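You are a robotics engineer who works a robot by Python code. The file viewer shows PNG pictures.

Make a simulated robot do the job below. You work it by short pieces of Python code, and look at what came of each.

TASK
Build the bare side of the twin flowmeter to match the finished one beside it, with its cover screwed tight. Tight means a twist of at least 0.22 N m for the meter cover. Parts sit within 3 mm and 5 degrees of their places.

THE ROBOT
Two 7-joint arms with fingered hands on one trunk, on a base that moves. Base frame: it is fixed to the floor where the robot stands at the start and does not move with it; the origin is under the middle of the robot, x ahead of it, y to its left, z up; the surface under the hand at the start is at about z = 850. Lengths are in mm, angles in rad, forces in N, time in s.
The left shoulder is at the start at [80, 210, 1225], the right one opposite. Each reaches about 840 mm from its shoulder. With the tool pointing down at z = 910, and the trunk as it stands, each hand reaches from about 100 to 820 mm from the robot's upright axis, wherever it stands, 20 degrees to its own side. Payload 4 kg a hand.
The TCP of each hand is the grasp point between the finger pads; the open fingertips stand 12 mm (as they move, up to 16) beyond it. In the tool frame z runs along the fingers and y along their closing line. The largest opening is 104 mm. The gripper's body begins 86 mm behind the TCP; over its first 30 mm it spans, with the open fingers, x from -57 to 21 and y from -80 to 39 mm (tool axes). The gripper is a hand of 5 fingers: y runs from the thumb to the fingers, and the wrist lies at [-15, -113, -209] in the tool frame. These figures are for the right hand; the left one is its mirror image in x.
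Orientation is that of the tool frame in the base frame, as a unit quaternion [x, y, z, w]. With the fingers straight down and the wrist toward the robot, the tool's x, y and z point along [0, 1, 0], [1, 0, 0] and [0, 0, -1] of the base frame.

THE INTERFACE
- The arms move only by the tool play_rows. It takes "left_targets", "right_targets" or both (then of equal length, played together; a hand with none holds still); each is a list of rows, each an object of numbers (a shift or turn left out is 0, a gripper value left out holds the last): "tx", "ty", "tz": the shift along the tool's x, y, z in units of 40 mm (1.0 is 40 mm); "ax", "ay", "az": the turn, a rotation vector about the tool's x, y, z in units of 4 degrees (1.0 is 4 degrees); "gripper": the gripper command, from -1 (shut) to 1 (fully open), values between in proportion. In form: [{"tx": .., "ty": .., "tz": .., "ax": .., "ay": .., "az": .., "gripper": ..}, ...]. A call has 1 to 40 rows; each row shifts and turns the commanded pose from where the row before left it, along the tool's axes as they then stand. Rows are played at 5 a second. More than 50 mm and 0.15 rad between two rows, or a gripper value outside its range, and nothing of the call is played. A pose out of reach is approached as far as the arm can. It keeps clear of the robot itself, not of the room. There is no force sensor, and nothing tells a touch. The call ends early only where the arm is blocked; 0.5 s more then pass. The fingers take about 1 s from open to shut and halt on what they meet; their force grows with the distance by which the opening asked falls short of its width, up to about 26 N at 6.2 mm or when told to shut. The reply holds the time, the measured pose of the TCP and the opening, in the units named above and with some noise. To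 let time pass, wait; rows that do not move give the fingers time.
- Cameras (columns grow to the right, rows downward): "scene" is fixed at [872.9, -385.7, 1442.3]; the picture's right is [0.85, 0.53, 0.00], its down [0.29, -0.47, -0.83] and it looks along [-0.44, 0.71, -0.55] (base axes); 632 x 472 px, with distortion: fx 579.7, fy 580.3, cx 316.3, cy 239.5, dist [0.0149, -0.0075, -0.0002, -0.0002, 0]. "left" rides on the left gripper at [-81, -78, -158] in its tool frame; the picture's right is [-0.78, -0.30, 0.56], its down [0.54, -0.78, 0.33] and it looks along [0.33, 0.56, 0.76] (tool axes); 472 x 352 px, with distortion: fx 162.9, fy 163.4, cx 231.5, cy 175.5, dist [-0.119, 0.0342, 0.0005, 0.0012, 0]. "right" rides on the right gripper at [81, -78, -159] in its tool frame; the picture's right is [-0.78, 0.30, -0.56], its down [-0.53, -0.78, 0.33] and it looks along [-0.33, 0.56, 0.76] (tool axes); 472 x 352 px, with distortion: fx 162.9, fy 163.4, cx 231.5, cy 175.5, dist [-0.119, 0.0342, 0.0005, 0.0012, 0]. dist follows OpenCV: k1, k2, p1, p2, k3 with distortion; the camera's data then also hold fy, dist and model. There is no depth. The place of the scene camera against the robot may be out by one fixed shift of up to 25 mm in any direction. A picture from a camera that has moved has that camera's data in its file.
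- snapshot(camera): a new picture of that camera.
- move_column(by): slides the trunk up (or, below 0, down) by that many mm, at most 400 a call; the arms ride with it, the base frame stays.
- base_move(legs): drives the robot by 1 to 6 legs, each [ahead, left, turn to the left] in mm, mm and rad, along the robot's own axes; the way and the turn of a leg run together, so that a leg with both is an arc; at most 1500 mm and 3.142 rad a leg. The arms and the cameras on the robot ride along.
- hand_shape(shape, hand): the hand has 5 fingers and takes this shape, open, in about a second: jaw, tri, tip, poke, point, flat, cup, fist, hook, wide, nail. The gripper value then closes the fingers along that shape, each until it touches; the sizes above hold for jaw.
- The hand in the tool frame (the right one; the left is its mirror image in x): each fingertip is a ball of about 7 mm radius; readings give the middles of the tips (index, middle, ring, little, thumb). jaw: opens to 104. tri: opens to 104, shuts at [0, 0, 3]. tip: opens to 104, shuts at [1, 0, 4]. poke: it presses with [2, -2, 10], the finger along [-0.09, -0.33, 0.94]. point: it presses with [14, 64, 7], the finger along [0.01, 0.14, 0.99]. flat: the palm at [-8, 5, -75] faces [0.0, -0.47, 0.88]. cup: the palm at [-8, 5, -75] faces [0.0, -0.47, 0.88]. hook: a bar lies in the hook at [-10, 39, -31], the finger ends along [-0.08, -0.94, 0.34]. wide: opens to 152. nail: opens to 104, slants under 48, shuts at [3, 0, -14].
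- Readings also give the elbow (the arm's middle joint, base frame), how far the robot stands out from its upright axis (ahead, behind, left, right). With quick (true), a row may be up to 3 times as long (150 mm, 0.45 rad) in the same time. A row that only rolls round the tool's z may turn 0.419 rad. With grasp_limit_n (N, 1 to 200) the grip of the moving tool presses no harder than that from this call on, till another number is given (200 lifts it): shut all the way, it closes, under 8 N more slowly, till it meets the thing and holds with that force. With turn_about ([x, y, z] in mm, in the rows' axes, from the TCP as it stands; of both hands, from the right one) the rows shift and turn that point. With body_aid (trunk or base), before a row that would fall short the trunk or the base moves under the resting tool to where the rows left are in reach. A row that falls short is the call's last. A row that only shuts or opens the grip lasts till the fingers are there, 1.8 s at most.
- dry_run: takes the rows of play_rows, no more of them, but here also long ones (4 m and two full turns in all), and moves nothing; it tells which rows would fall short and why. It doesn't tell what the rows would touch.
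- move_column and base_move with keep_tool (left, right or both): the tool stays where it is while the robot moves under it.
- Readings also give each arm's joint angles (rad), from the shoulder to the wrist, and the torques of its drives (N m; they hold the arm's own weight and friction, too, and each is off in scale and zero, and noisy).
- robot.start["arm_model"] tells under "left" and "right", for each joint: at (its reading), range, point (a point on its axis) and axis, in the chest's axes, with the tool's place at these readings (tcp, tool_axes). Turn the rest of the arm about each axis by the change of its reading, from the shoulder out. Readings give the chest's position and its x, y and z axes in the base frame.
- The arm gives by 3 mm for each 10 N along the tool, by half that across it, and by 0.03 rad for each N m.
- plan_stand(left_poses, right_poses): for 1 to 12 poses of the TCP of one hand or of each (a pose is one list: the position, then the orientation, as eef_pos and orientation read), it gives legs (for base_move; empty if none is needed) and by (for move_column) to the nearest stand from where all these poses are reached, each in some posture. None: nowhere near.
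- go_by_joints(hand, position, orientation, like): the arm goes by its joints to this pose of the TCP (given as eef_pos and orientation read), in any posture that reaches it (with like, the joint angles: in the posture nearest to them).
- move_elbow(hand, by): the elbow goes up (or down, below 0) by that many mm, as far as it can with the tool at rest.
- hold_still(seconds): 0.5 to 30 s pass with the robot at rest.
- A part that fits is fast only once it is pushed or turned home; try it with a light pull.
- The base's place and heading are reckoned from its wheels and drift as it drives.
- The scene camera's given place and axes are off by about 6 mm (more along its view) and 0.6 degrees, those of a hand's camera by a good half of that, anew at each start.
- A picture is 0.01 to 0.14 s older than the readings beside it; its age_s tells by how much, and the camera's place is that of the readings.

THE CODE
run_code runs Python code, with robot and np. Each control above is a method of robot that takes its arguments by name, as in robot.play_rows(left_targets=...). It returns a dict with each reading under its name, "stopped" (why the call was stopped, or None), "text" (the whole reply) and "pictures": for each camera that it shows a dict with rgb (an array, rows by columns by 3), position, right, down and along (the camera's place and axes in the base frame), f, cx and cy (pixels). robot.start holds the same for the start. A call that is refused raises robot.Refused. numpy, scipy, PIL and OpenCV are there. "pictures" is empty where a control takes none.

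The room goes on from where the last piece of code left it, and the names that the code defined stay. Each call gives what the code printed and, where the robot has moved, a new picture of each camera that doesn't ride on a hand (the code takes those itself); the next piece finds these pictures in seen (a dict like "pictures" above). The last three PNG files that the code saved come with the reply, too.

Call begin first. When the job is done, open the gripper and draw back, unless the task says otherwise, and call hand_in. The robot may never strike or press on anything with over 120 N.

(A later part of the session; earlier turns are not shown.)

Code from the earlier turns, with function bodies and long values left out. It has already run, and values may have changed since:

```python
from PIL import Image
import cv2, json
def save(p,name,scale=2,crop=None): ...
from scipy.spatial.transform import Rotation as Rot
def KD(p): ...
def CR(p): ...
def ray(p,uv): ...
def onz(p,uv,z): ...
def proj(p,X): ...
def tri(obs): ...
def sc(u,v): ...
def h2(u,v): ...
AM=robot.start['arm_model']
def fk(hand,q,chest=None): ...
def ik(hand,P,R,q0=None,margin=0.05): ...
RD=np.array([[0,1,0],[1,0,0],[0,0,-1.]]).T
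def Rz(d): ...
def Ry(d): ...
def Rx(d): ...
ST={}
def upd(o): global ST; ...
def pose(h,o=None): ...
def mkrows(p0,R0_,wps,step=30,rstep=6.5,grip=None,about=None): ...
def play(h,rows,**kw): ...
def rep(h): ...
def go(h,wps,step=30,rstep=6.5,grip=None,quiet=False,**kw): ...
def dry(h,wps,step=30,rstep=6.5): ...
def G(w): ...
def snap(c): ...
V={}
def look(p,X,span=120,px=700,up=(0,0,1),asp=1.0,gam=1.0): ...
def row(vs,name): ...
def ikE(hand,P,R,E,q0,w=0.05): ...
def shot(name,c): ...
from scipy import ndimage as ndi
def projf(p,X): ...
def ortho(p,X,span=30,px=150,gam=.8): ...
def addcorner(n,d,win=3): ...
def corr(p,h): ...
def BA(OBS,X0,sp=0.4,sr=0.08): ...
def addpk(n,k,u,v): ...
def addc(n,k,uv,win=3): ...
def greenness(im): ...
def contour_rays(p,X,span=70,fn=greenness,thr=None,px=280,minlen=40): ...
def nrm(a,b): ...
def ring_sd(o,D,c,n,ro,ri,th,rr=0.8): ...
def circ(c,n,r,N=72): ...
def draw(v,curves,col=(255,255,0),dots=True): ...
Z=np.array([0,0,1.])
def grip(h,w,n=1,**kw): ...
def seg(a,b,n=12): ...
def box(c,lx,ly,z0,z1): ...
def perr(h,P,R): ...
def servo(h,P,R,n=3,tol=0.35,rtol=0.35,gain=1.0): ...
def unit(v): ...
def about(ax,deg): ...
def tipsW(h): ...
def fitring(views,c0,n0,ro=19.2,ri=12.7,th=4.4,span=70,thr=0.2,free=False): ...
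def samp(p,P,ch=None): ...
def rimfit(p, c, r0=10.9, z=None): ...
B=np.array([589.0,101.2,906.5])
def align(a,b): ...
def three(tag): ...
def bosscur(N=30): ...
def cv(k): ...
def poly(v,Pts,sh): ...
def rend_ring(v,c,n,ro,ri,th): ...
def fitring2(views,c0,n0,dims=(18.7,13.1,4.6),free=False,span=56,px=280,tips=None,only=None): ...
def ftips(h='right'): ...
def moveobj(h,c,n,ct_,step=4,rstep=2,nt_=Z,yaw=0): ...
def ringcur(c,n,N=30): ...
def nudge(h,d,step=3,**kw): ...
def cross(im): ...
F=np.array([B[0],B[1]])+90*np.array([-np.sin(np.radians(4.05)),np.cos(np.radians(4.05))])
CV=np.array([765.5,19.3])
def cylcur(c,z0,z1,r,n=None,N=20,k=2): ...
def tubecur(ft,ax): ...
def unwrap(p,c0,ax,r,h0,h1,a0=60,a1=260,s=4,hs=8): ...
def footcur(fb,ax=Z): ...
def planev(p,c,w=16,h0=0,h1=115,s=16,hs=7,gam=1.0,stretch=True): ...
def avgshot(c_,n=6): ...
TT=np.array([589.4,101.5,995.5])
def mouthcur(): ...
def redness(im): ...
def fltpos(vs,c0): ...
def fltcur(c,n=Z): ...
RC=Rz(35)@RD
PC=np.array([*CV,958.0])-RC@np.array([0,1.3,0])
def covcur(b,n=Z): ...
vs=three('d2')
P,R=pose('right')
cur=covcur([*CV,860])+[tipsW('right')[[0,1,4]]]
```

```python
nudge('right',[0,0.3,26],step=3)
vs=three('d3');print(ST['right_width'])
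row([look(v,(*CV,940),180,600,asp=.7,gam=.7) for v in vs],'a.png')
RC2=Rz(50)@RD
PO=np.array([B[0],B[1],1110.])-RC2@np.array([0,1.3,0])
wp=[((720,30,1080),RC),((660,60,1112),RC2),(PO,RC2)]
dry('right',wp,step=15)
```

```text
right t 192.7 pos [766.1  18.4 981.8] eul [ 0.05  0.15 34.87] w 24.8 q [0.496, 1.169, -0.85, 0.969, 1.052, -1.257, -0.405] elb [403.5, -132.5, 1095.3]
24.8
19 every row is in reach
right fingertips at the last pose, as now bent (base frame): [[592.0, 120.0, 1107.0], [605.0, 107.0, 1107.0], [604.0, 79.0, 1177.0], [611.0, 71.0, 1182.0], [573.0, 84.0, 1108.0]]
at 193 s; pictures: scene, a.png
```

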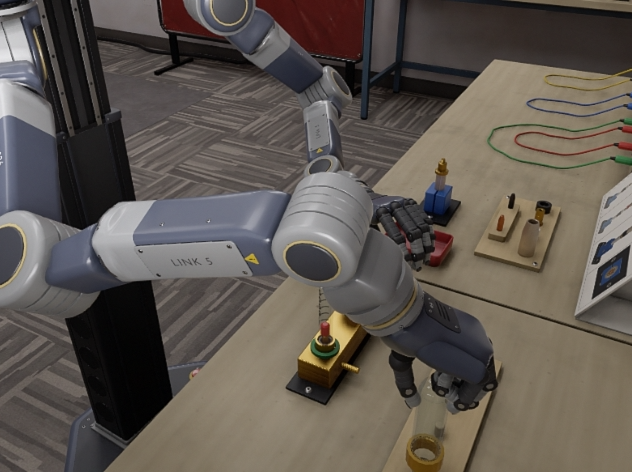

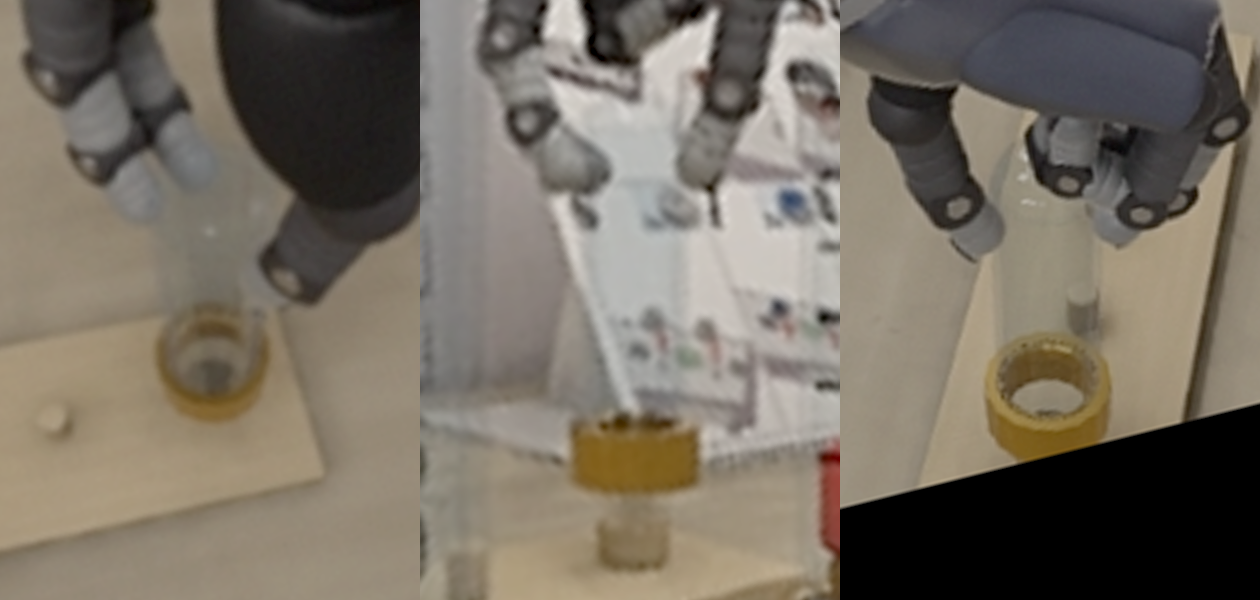

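```python
nudge('right',[0,0,40],step=8)
go('right',wp[:2],step=15,rstep=4)
vs=three('d4');print(ST['right_width'])
row([look(v,(*CV,875),70,500,gam=.7) for v in (vs[0],avgshot('left'),avgshot('scene'))],'a.png')
```

```text
right t 194.6 pos [ 766.3   18.7 1023.2] eul [-0.05  0.1  34.87] w 24.8 q [0.497, 1.253, -0.846, 0.979, 1.093, -1.319, -0.365] elb [412.1, -137.8, 1118.1]
right t 197.1 pos [ 661.    57.5 1112.3] eul [-0.07 -0.15 50.12] w 23.0 q [0.593, 1.295, -0.784, 1.377, 1.267, -1.621, -0.304] elb [400.0, -160.8, 1127.3]
23.0
at 198 s; pictures: scene, a.png
```

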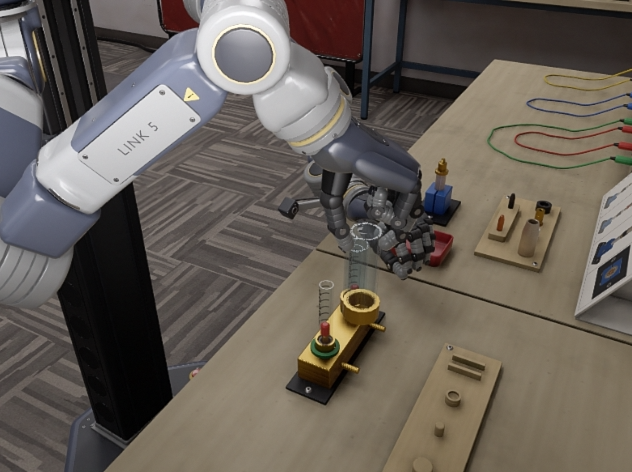

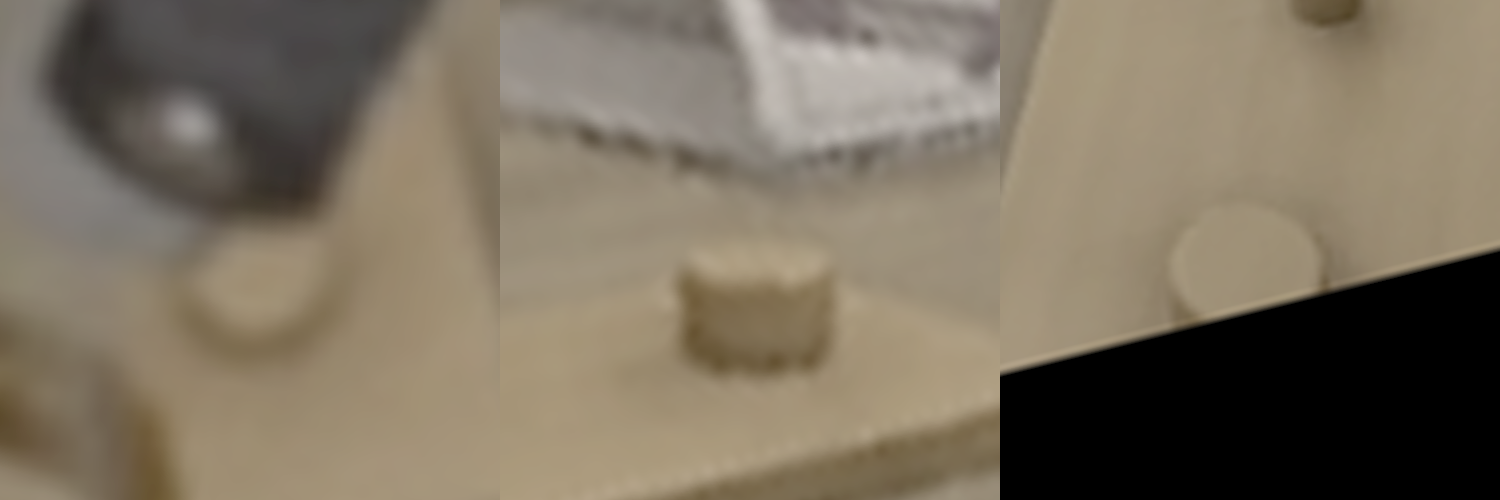

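```python
go('right',[(PO,RC2)],step=10)
vs=three('d5');P,R=pose('right');print(ST['right_width'],ST['right_fingertips'])
cb=P+R@np.array([0,0.5,97.7]);print(cb)
lv=[look(v,cb+[0,0,42],160,800,asp=.65,gam=.7) for v in vs]
row([draw(draw(v,covcur(cb)),mouthcur(),(0,255,255)) for v in lv],'a.png')
```

```text
right t 199.8 pos [ 587.7   99.2 1109.5] eul [-0.11 -0.04 49.87] w 23.0 q [0.621, 1.222, -0.81, 1.709, 1.255, -1.684, -0.047] elb [386.6, -162.6, 1109.5]
23.0 [[9.2, 18.8, 4.8], [-8.1, 17.5, 4.1], [-26.3, -4.6, -65.9], [-36.8, -5.2, -71.9], [1.2, -20.4, 3.3]]
[ 587.92   99.38 1011.9 ]
at 200 s; pictures: scene, a.png
```

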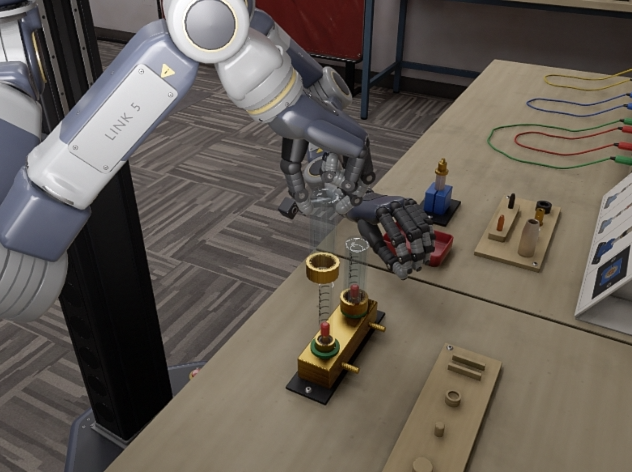

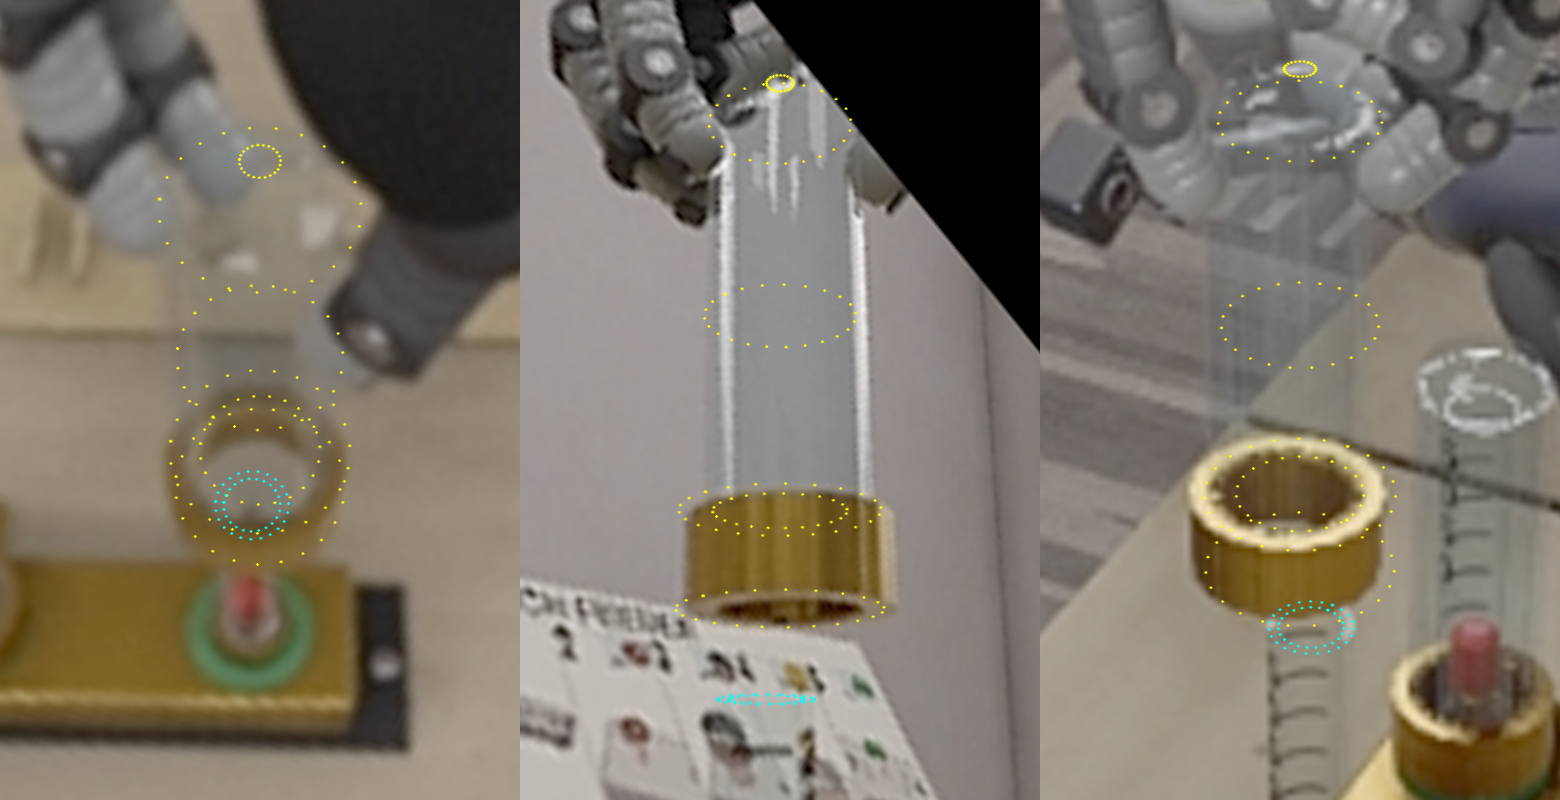

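```python
X,e=tri([(lv[1],(270,512)),(lv[2],(248,492))]);print(X,e)
print(tri([(lv[1],(270,512)),(lv[2],(248,492)),(lv[0],(257,458))]))
cb=X-[0,0,18.7];print(R.T@(cb-P))
nudge('right',[TT[0]-cb[0],TT[1]-cb[1],1000-cb[2]],step=2)
vs=three('d6')
lv=[look(v,TT+[0,0,12],70,560,gam=.7) for v in vs]
row([draw(draw(v,covcur([TT[0],TT[1],1000])),mouthcur(),(0,255,255)) for v in lv],'a.png')
```

```text
[ 585.32   99.18 1030.29] [[0.0, 0.0], [0.0, -0.0]]
(array([ 585.47,   99.37, 1030.37]), [[-1.2, -0.4], [1.1, -0.5], [1.5, 1.8]])
[ 1.86 -1.33 98.01]
right t 201.9 pos [ 589.4  103.2 1098.3] eul [ 0.    0.   50.01] w 23.0 q [0.621, 1.194, -0.829, 1.71, 1.23, -1.663, -0.059] elb [384.1, -163.0, 1098.9]
at 202 s; pictures: scene, a.png
```

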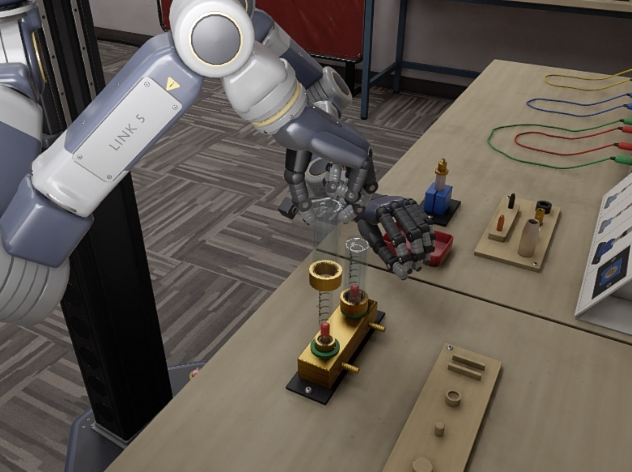

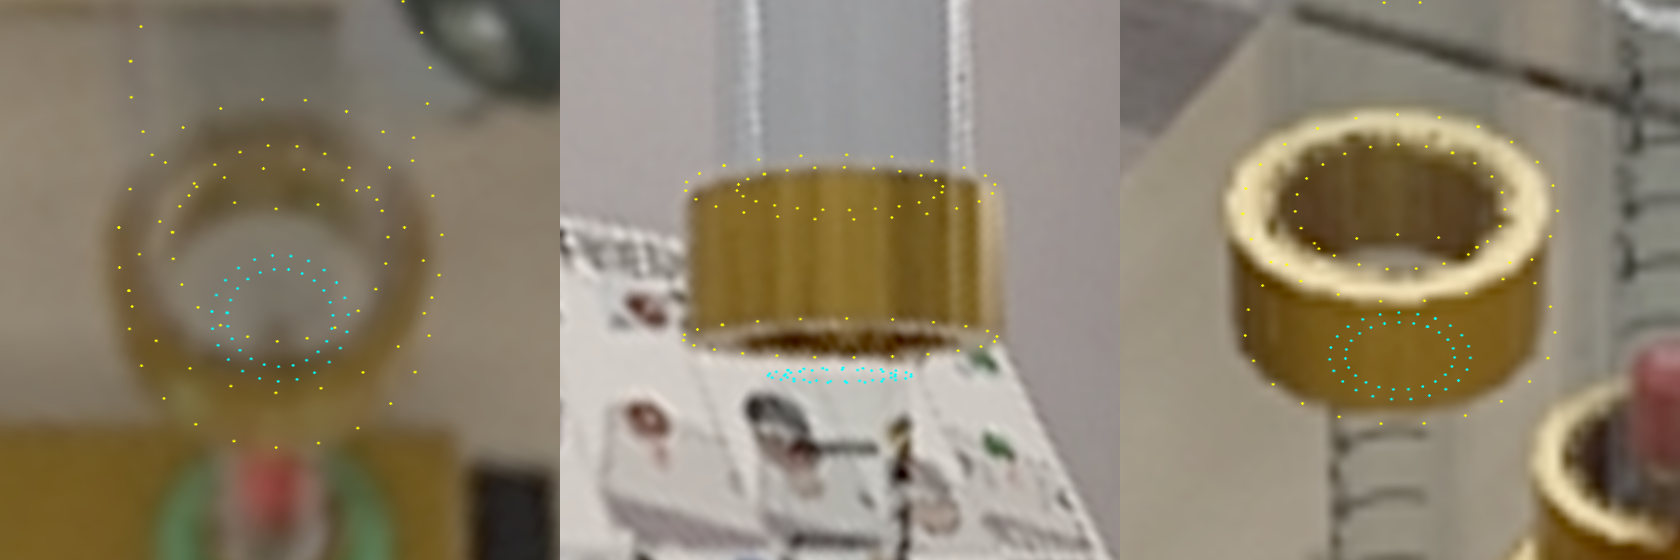

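```python
nudge('right',[1.3,-0.3,-3],step=1.5)
nudge('right',[0,0,-42],step=4)
vs=three('d7')
lv=[look(v,B+[0,0,85],170,800,asp=.65,gam=.7) for v in vs]
row([draw(draw(v,covcur([B[0],B[1],955])),mouthcur(),(0,255,255)) for v in lv],'a.png')
```

```text
right t 203.3 pos [ 592.2  102.1 1095.5] eul [ 0.    0.   50.01] w 24.0 q [0.623, 1.189, -0.831, 1.705, 1.227, -1.658, -0.068] elb [383.5, -159.5, 1098.1]
right t 205.9 pos [ 591.5  102.4 1051.9] eul [-0.11 -0.04 49.87] w 24.0 q [0.663, 1.082, -0.908, 1.735, 1.159, -1.588, -0.112] elb [365.5, -163.2, 1071.1]
at 206 s; pictures: scene, a.png
```

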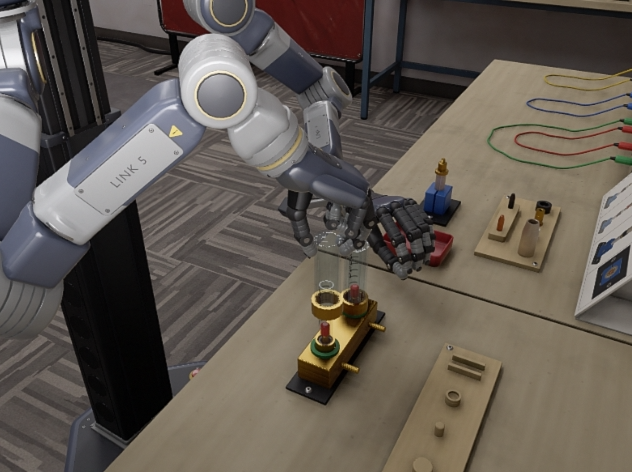

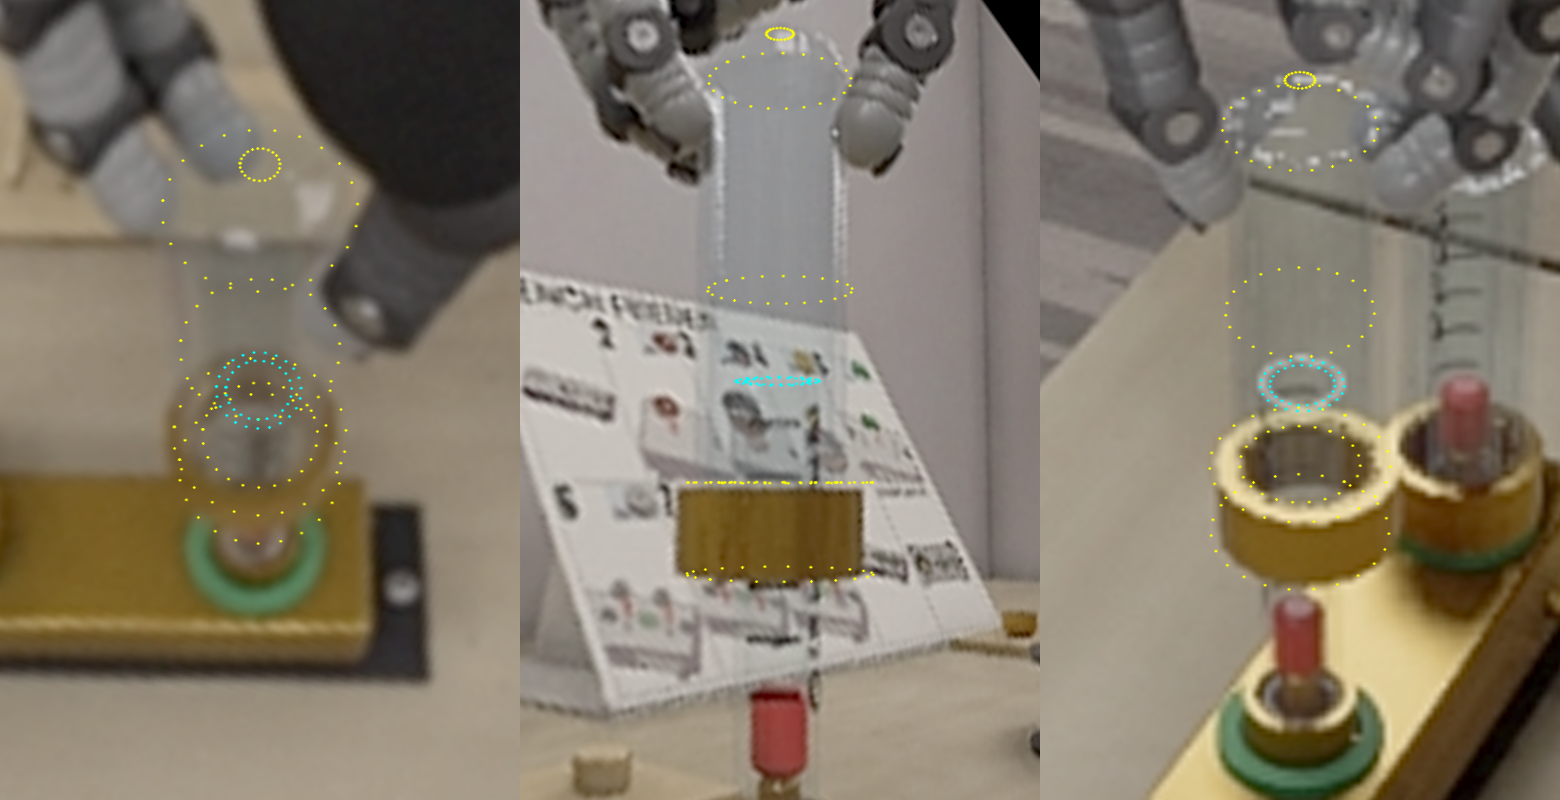

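```python
X,e=tri([(lv[1],(250,488)),(lv[2],(266,465))]);print(X,e)
X2,e=tri([(lv[1],(252,84)),(lv[2],(264,122))]);print(X2,e)
P,R=pose('right');print(R.T@(X-P),R.T@(X2-P))
Ps=np.array([B[0],B[1],1000.])
dry('right',[(Ps,Rz(50)@RD),(Ps,Rz(120)@RD)],step=20,rstep=5)
dry('right',[(Ps,Rz(50)@RD),(Ps,Rz(-30)@RD),(Ps,Rz(-110)@RD)],step=20,rstep=5)
```

```text
[589.82 102.94 972.7 ] [[0.9, 0.3], [0.9, -0.4]]
[ 587.74  104.93 1059.3 ] [[-0.5, -0.5], [-0.5, 0.6]]
[ 1.55 -0.53 79.3 ] [ 4.36 -0.5  -7.3 ]
17 every row is in reach
right fingertips at the last pose, as now bent (base frame): [[571.0, 113.0, 997.0], [588.0, 121.0, 997.0], [613.0, 111.0, 1067.0], [624.0, 115.0, 1072.0], [598.0, 83.0, 998.0]]
35 every row is in reach
right fingertips at the last pose, as now bent (base frame): [[591.0, 80.0, 997.0], [575.0, 88.0, 997.0], [566.0, 114.0, 1067.0], [556.0, 119.0, 1072.0], [597.0, 121.0, 998.0]]
at 206 s; pictures: scene
```

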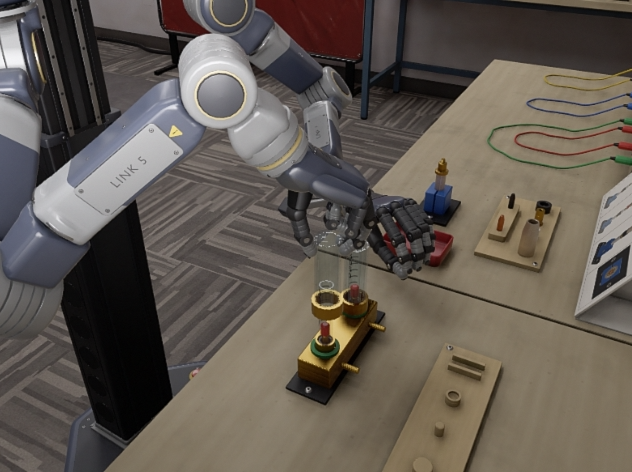

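```python
nudge('right',[-0.7,-1.5,-44],step=4)
vs=three('d8')
lv=[look(v,B+[0,0,8],64,560,gam=.7) for v in vs]
def nutcur(b,n=Z): return [circ(np.array(b)+n*h,n,r_,28) for h,r_ in ((0,19.5),(18.7,19.5),(18.7,13.5))]
row([draw(draw(v,nutcur([B[0],B[1],910])),bosscur()[:1]+[circ(B-[0,0,11],Z,18.6,28)],(0,255,255)) for v in lv],'a.png')
row([draw(look(v,B+[0,0,60],150,800,asp=.65,gam=.7),covcur([B[0],B[1],910])) for v in vs],'b.png')
```

```text
right t 209.3 pos [ 589.9  101.4 1009.5] eul [-0.04  0.11 50.01] w 24.0 q [0.705, 0.96, -0.972, 1.751, 1.077, -1.524, -0.176] elb [343.9, -156.1, 1043.7]
at 210 s; pictures: scene, a.png, b.png
```

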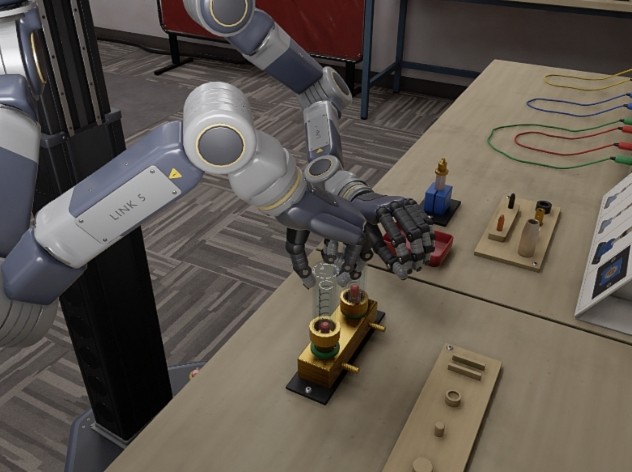

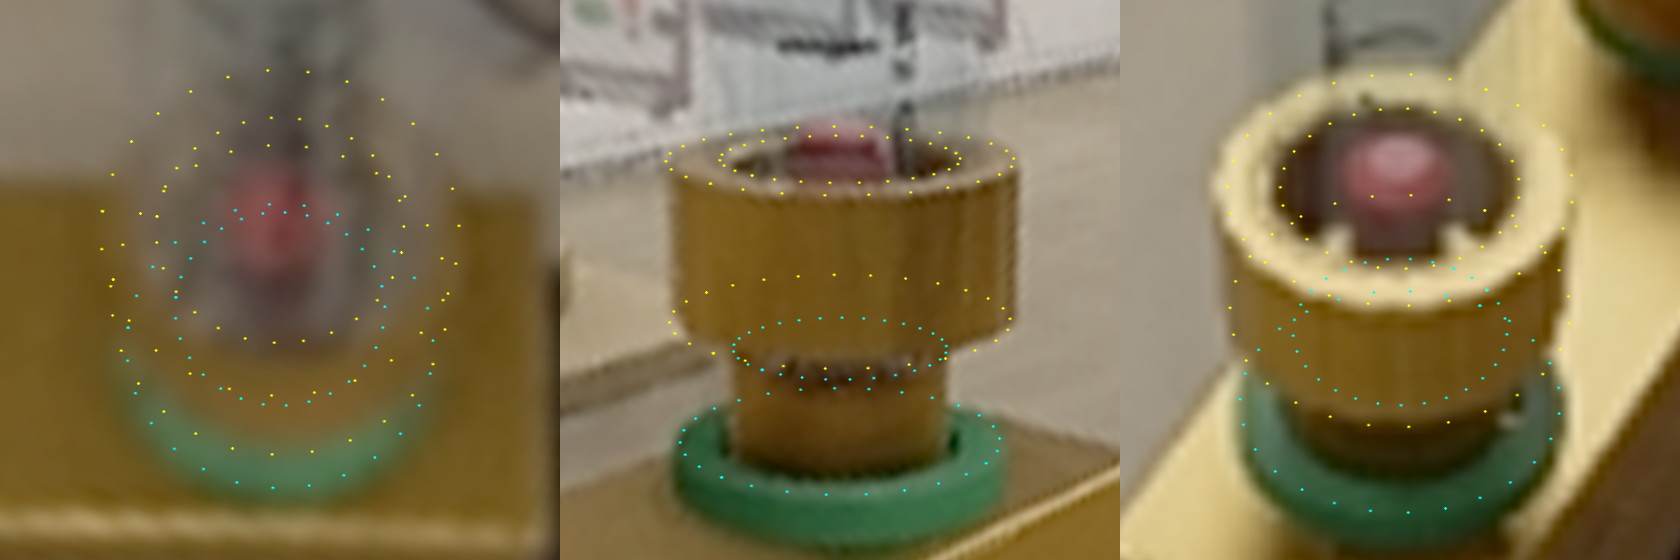

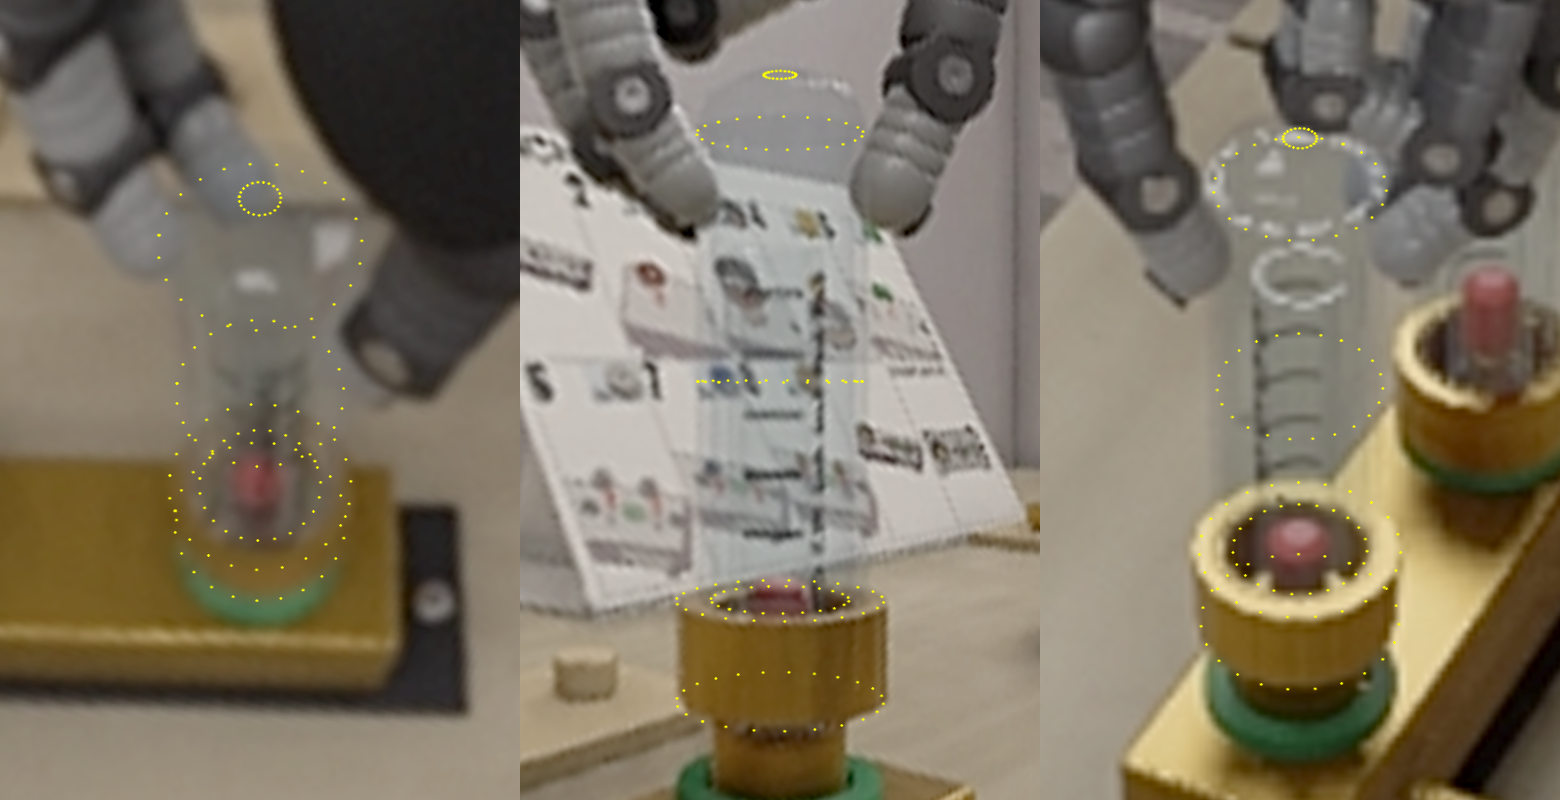

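```python
def yellowness(im):
    im=im.astype(float);return (im[...,0]-im[...,2])/(im.sum(-1)/3+15)
def nutview(p): return look(p,B+[0,0,2],56,448,gam=.7)
def shots(tag):
    upd(robot.hold_still(seconds=0.5));pl=avgshot('left',3);ps=avgshot('scene',2);V[tag]=(pl,ps)
    print(tag,'tcp',ST['right_eef_pos'],'w',ST['right_width'],'tq',ST['right_joint torques']);return pl,ps
def marks(v):
    o=v['position'];d=unit([o[0]-B[0],o[1]-B[1],0])
    return draw(v,[np.array([[B[0],B[1],z]])+19.5*d for z in np.arange(895.5,925,2)]+[circ(B-[0,0,11],Z,18.6,28)],(0,255,255))
ims=[]
nudge('right',[0.7,0.3,-2],step=1,quiet=True);ims.append(shots('e0'))
nudge('right',[0,0,-4],step=1,quiet=True);ims.append(shots('e1'))
nudge('right',[0,0,-3],step=1,quiet=True);ims.append(shots('e2'))
def sheet(ims,name='a.png'): Image.fromarray(np.vstack([np.hstack([marks(nutview(i[j]))['rgb'] for i in ims]) for j in (0,1)])).save(name)
sheet(ims)
```

```text
e0 tcp [591.6, 101.1, 1006.5] w 24.0 tq [0.57, 11.23, 5.51, 2.29, 0.13, 1.03, 0.05]
e1 tcp [589.8, 101.0, 1002.3] w 25.0 tq [0.53, 11.46, 5.39, 2.23, 0.11, 0.99, 0.09]
e2 tcp [589.8, 102.0, 999.0] w 24.9 tq [0.39, 11.29, 5.45, 2.23, 0.14, 1.12, 0.09]
at 214 s; pictures: scene, a.png
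```

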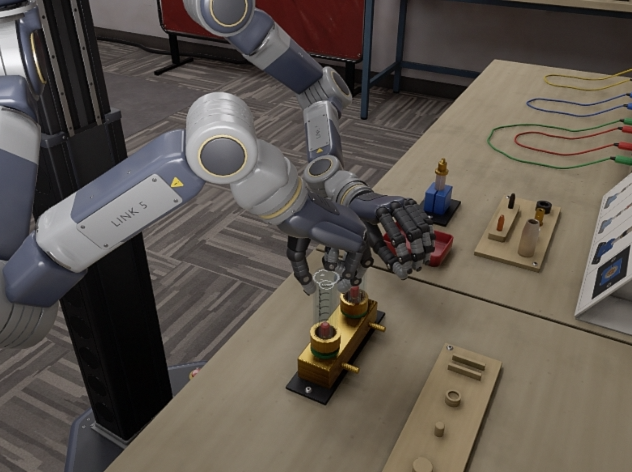

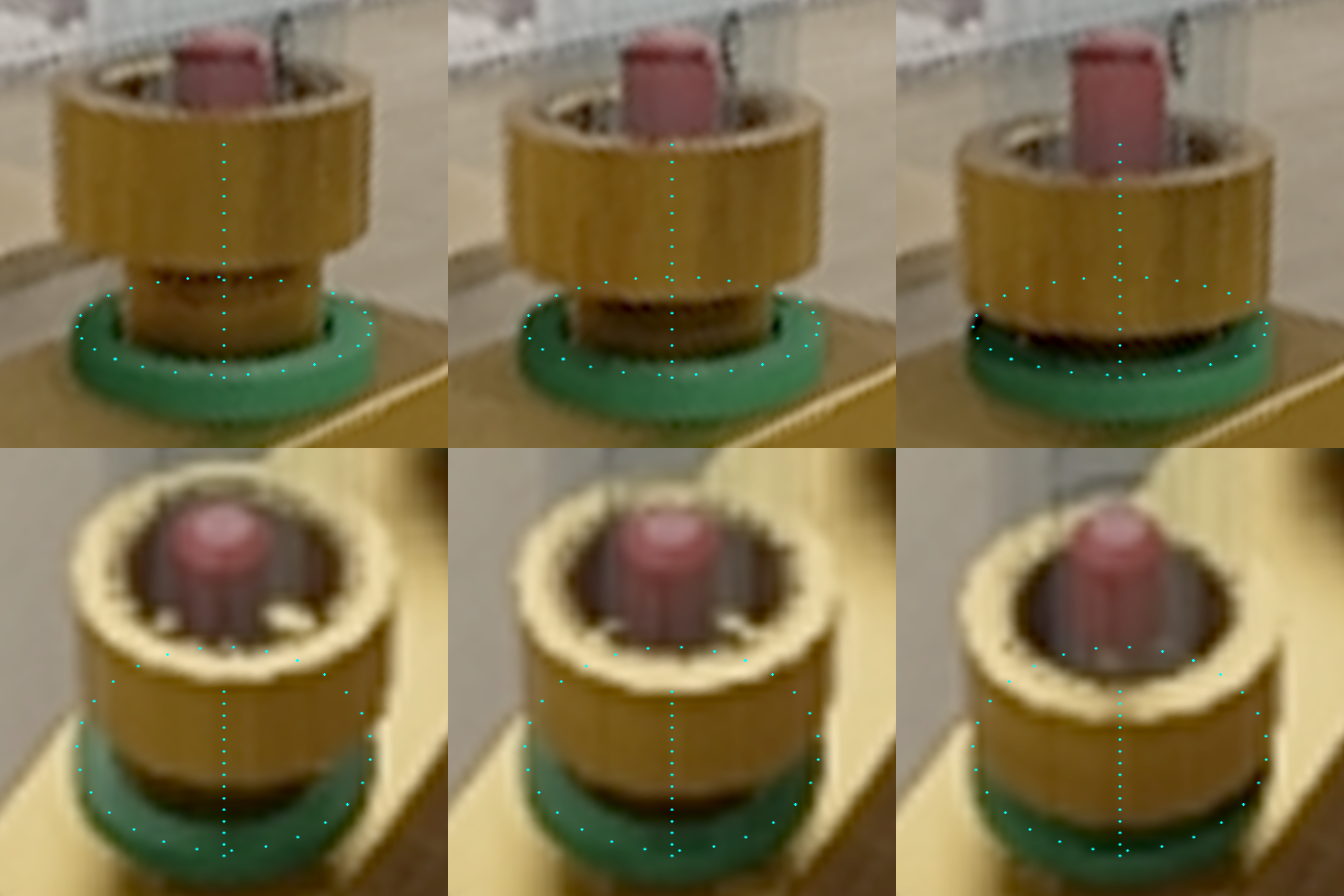

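```python
ims=[ims[-1]]
nudge('right',[0,0,-1.5],step=.75,quiet=True);ims.append(shots('e3'))
nudge('right',[0,0,-1.5],step=.75,quiet=True);ims.append(shots('e4'))
sheet(ims)
```

```text
e3 tcp [591.3, 100.4, 998.3] w 24.9 tq [0.94, 11.37, 5.81, 2.38, -0.01, 1.23, 0.03]
e4 tcp [591.4, 100.7, 998.0] w 24.9 tq [0.14, 10.81, 5.05, 1.95, 0.07, 1.34, 0.06]
at 216 s; pictures: scene, a.png
```

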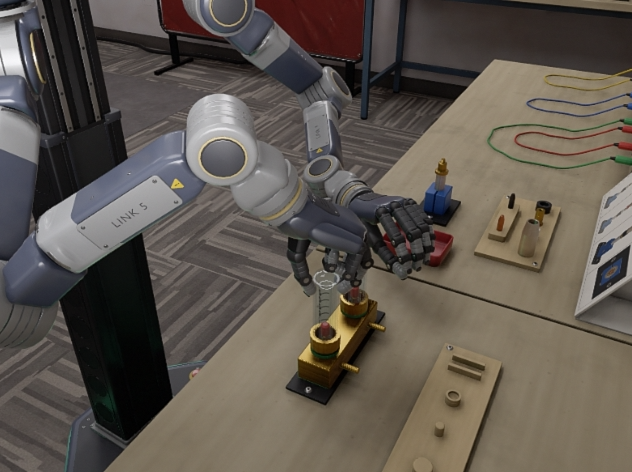

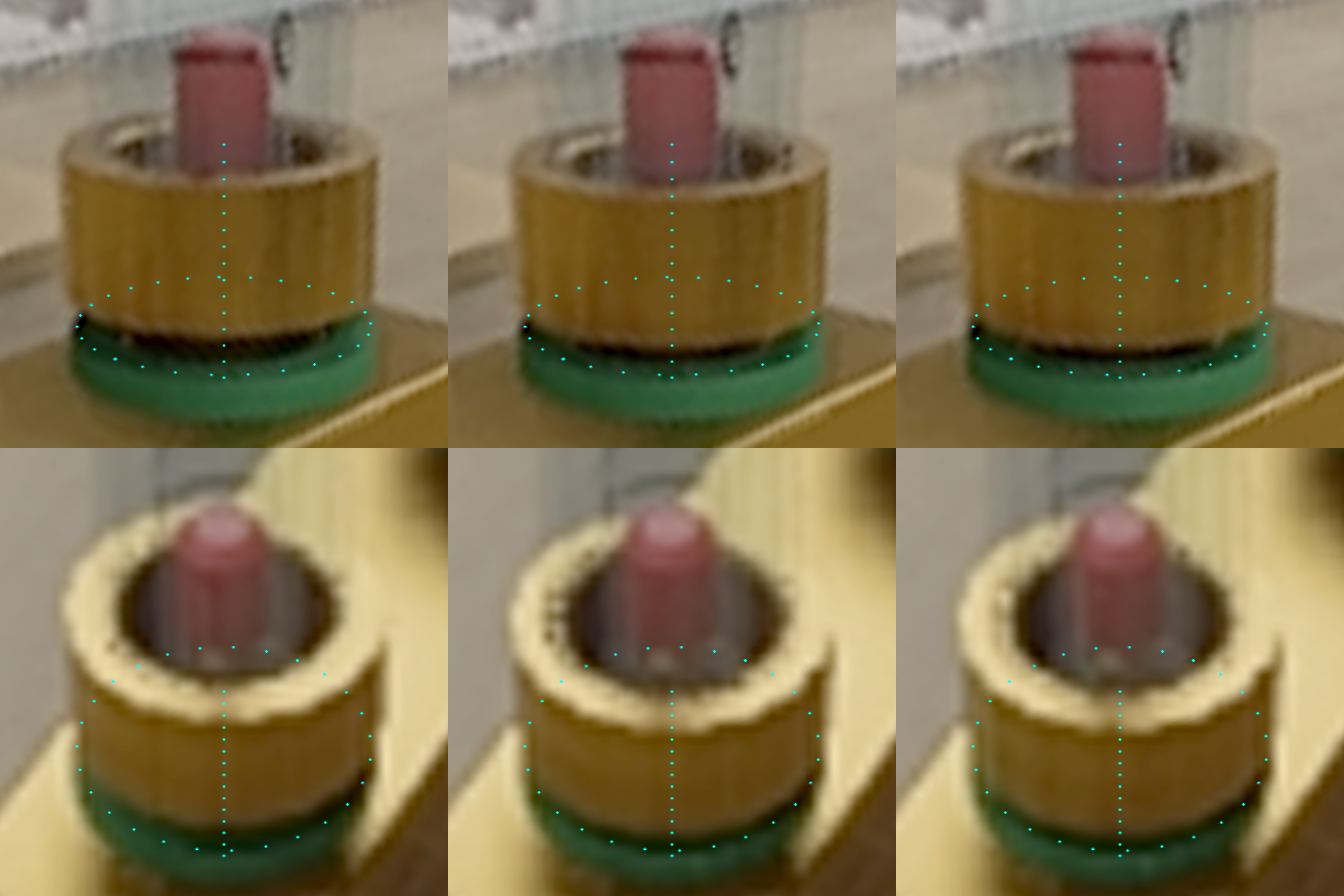

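```python
AXT=np.array([1.0,-0.3,0])
def turn(deg,dz=0,rstep=4,**kw):
    P,R=pose('right');c=P+R@AXT;n=int(np.ceil(abs(deg)/rstep));w=[]
    for i in range(1,n+1):
        dR=Rz(deg*i/n);w.append((c+dR@(P-c)+[0,0,dz*i/n],dR@R))
    return go('right',w,step=20,rstep=rstep+.5,quiet=True,**kw)
def yawnow():
    P,R=pose('right');return Rot.from_matrix(R@RD.T).as_euler('xyz',degrees=True)
def wrench_J():
    q=np.array(ST['right_joint angles']);m=AM['right'];T=np.eye(4);A=[];Pp=[]
    for i in range(7):
        a=unit(m['axis'][i]);p=np.array(m['point'][i]);A.append(T[:3,:3]@a);Pp.append(T[:3,:3]@p+T[:3,3])
        Ri=Rot.from_rotvec(a*(q[i]-m['at'][i])).as_matrix();Ti=np.eye(4);Ti[:3,:3]=Ri;Ti[:3,3]=p-Ri@p;T=T@Ti
    P=T[:3,:3]@np.array(m['tcp'])+T[:3,3]
    return np.array([np.r_[np.cross(a,(P-p)/1000),a] for a,p in zip(A,Pp)])
grip('right',None,2,grasp_limit_n=18)
ims=[shots('f0')]
for i in range(3):
    turn(-33,-0.27);ims.append(shots('f%d'%(i+1)));print(yawnow(),ST['right_fingertips'])
sheet(ims)
```

```text
f0 tcp [591.6, 100.7, 998.0] w 23.7 tq [0.01, 10.92, 4.85, 2.02, 0.17, 1.2, 0.07]
f1 tcp [590.5, 100.2, 997.9] w 23.1 tq [0.02, 10.85, 5.16, 2.38, -0.26, 1.58, 0.16]
[ 0.    0.   16.99] [[7.5, 17.9, 4.6], [-8.6, 17.3, 4.2], [-26.3, -4.6, -65.9], [-36.8, -5.2, -71.9], [0.9, -20.7, 3.6]]
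f2 tcp [588.9, 100.5, 996.4] w 23.1 tq [-0.29, 11.4, 4.45, 2.33, -0.45, 1.26, 0.25]
[  0.05   0.25 -16.01] [[7.5, 17.9, 4.6], [-8.6, 17.3, 4.2], [-26.3, -4.6, -65.9], [-36.8, -5.2, -71.9], [0.2, -20.2, 3.5]]
f3 tcp [587.1, 100.8, 996.8] w 23.1 tq [-0.25, 12.21, 6.06, 0.68, -0.54, 0.37, 0.18]
[  0.11  -0.04 -48.89] [[7.5, 17.9, 4.6], [-8.6, 17.3, 4.2], [-26.3, -4.6, -65.9], [-36.8, -5.2, -71.9], [0.2, -20.2, 3.5]]
at 225 s; pictures: scene, a.png
```

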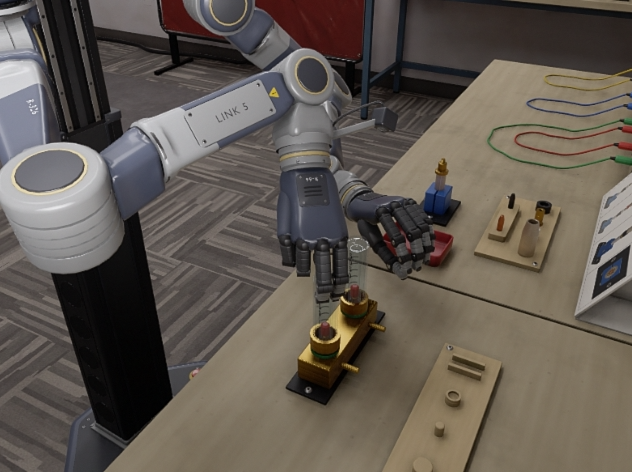

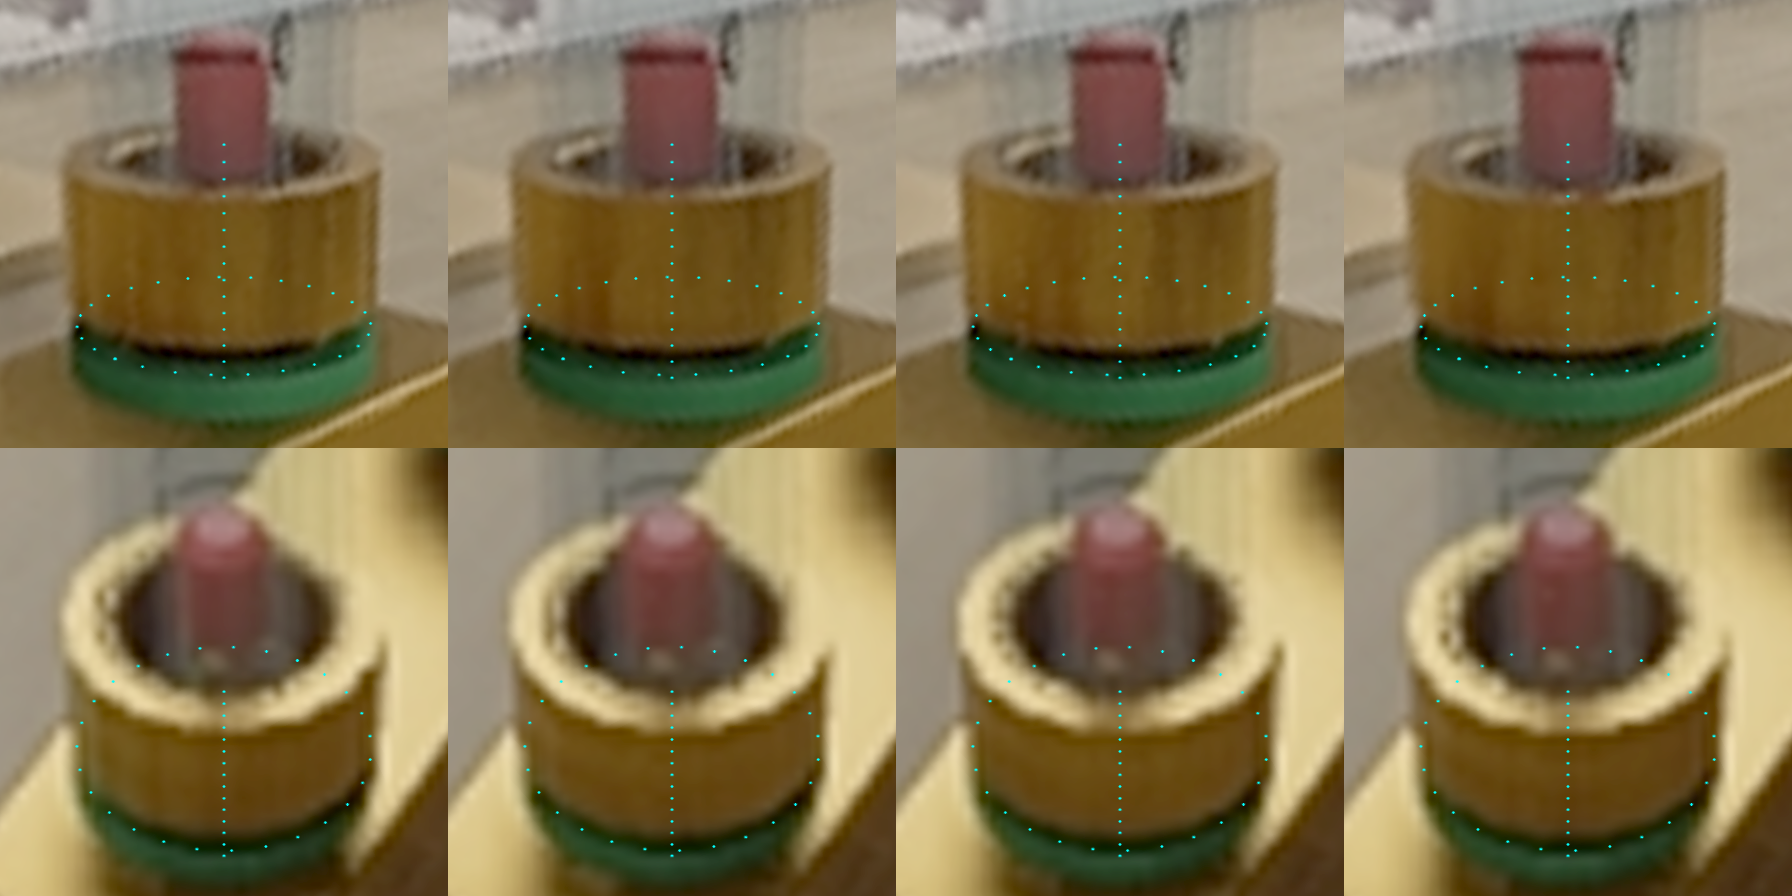

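```python
def nutstrip(p,c=None,r=19.5,half=65,z0=888,z1=922):
    c=B if c is None else c
    o=p['position'];az=np.degrees(np.arctan2(o[1]-c[1],o[0]-c[0]))
    a,z=np.meshgrid(np.radians(az+np.arange(-half,half,.5)),np.arange(z1,z0,-.1))
    m=projf(p,np.stack([c[0]+r*np.cos(a),c[1]+r*np.sin(a),z],-1)).astype(np.float32)
    return cv2.remap(p['rgb'].astype(np.float32),m[...,0],m[...,1],cv2.INTER_CUBIC),np.arange(z1,z0,-.1)
def nuth(p,c=None):
    s_,z=nutstrip(p,c,half=35);pr=ndi.gaussian_filter1d(s_.mean(1),2,axis=0)
    g=np.gradient(pr[:,0]);k=(z>892)&(z<903);zb=z[k][np.argmin(g[k])]
    g2=np.gradient(pr[:,2]);k=(z>910)&(z<921);zt=z[k][np.argmin(g2[k])]
    g3=np.gradient(pr[:,1]-pr[:,0]);k=(z>888)&(z<892.5);zr=z[k][np.argmin(g3[k])]
    return round(zb,2),round(zt,2),round(zr,2)
for t_ in ('e2','e3','e4','f0','f1','f2','f3'): print(t_,nuth(V[t_][0]))
print('twin',nuth(V['f3'][0],F))
def tex(p):
    s_,z=nutstrip(p);g=np.log(s_[(z>902)&(z<913)].mean(-1).mean(0));return g-ndi.gaussian_filter1d(g,16)
st=[nutstrip(V[t_][0])[0] for t_ in ('f0','f1','f2','f3')]+[nutstrip(V['f3'][0],F)[0]]
Image.fromarray(np.clip((np.hstack(st)-10)*2.6,0,255).astype(np.uint8)).save('a.png')
def rotest(p0,p1):
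    a,b=tex(p0),tex(p1);out=[]
    for s_ in range(-160,161):
        x,y=(a[s_:],b[:len(b)-s_]) if s_>=0 else (a[:s_],b[-s_:])
        out.append(np.corrcoef(x,y)[0,1])
    out=np.array(out);pk_=[i for i in range(1,len(out)-1) if out[i]>out[i-1] and out[i]>=out[i+1]];pk_.sort(key=lambda i:-out[i])
    return [((i-160)/2,round(out[i],2)) for i in pk_[:3]]
for a,b in (('e4','f0'),('f0','f1'),('f1','f2'),('f2','f3')): print(a,b,rotest(V[a][0],V[b][0]))
```

```text
e2 (np.float64(900.6), np.float64(918.5), np.float64(890.1))
e3 (np.float64(899.2), np.float64(917.1), np.float64(890.2))
e4 (np.float64(899.1), np.float64(917.1), np.float64(890.1))
f0 (np.float64(899.1), np.float64(917.1), np.float64(890.1))
f1 (np.float64(899.0), np.float64(916.9), np.float64(890.2))
f2 (np.float64(899.0), np.float64(916.9), np.float64(890.1))
f3 (np.float64(898.8), np.float64(916.7), np.float64(890.2))
twin (np.float64(895.4), np.float64(913.5), np.float64(890.3))
e4 f0 [(0.5, np.float64(0.98)), (62.0, np.float64(0.76)), (-61.5, np.float64(0.72))]
f0 f1 [(74.0, np.float64(0.63)), (11.5, np.float64(0.6)), (-69.0, np.float64(0.55))]
f1 f2 [(-7.5, np.float64(0.82)), (-70.0, np.float64(0.72)), (56.5, np.float64(0.48))]
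f2 f3 [(-70.0, np.float64(0.7)), (-38.5, np.float64(0.62)), (74.0, np.float64(0.6))]
at 225 s; pictures: a.png
```

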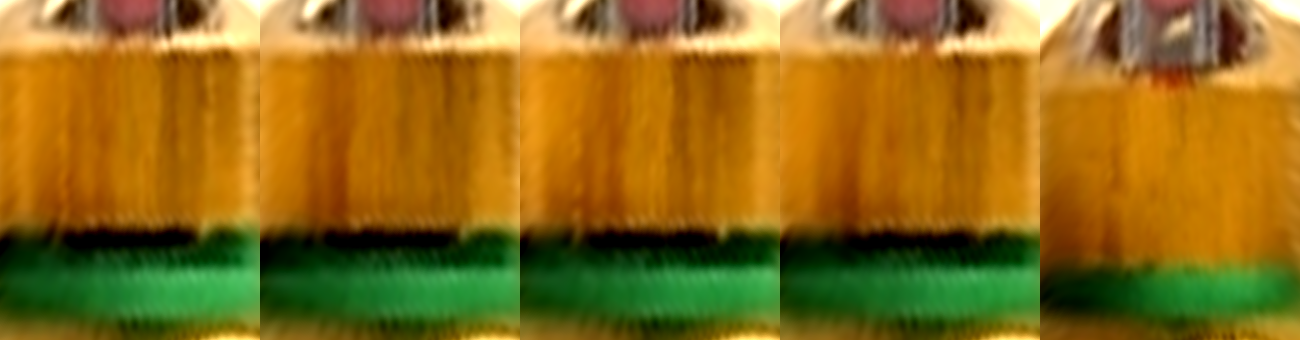

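```python
grip('right',48,2)
nudge('right',[0,0,1.0],quiet=True)
turn(139,rstep=6)
pl,ps=shots('g0');print(nuth(pl),yawnow(),ST['right_fingertips']);rep('right')
vs=three('g0')
row([draw(look(v,B+[0,0,60],150,700,asp=.7,gam=.7),covcur([B[0],B[1],898.7])+[tipsW('right')[[0,1,4]]]) for v in vs],'a.png')
```

```text
g0 tcp [590.7, 102.2, 998.7] w 47.7 tq [0.68, 12.78, 6.62, 0.82, 0.43, 0.51, 0.12]
(np.float64(898.8), np.float64(916.8), np.float64(890.2)) [ 0.23  0.   89.89] [[8.4, 30.8, 4.7], [-8.8, 30.1, 3.7], [-25.4, -7.1, -55.2], [-37.9, -9.5, -61.7], [0.7, -32.0, 2.7]]
right t 233.0 pos [590.7 102.2 998.7] eul [ 0.23  0.   89.89] w 47.7 q [0.744, 1.396, -1.422, 1.403, 1.895, -1.304, -0.972] elb [377.9, -204.1, 1168.8]
at 234 s; pictures: scene, a.png
```

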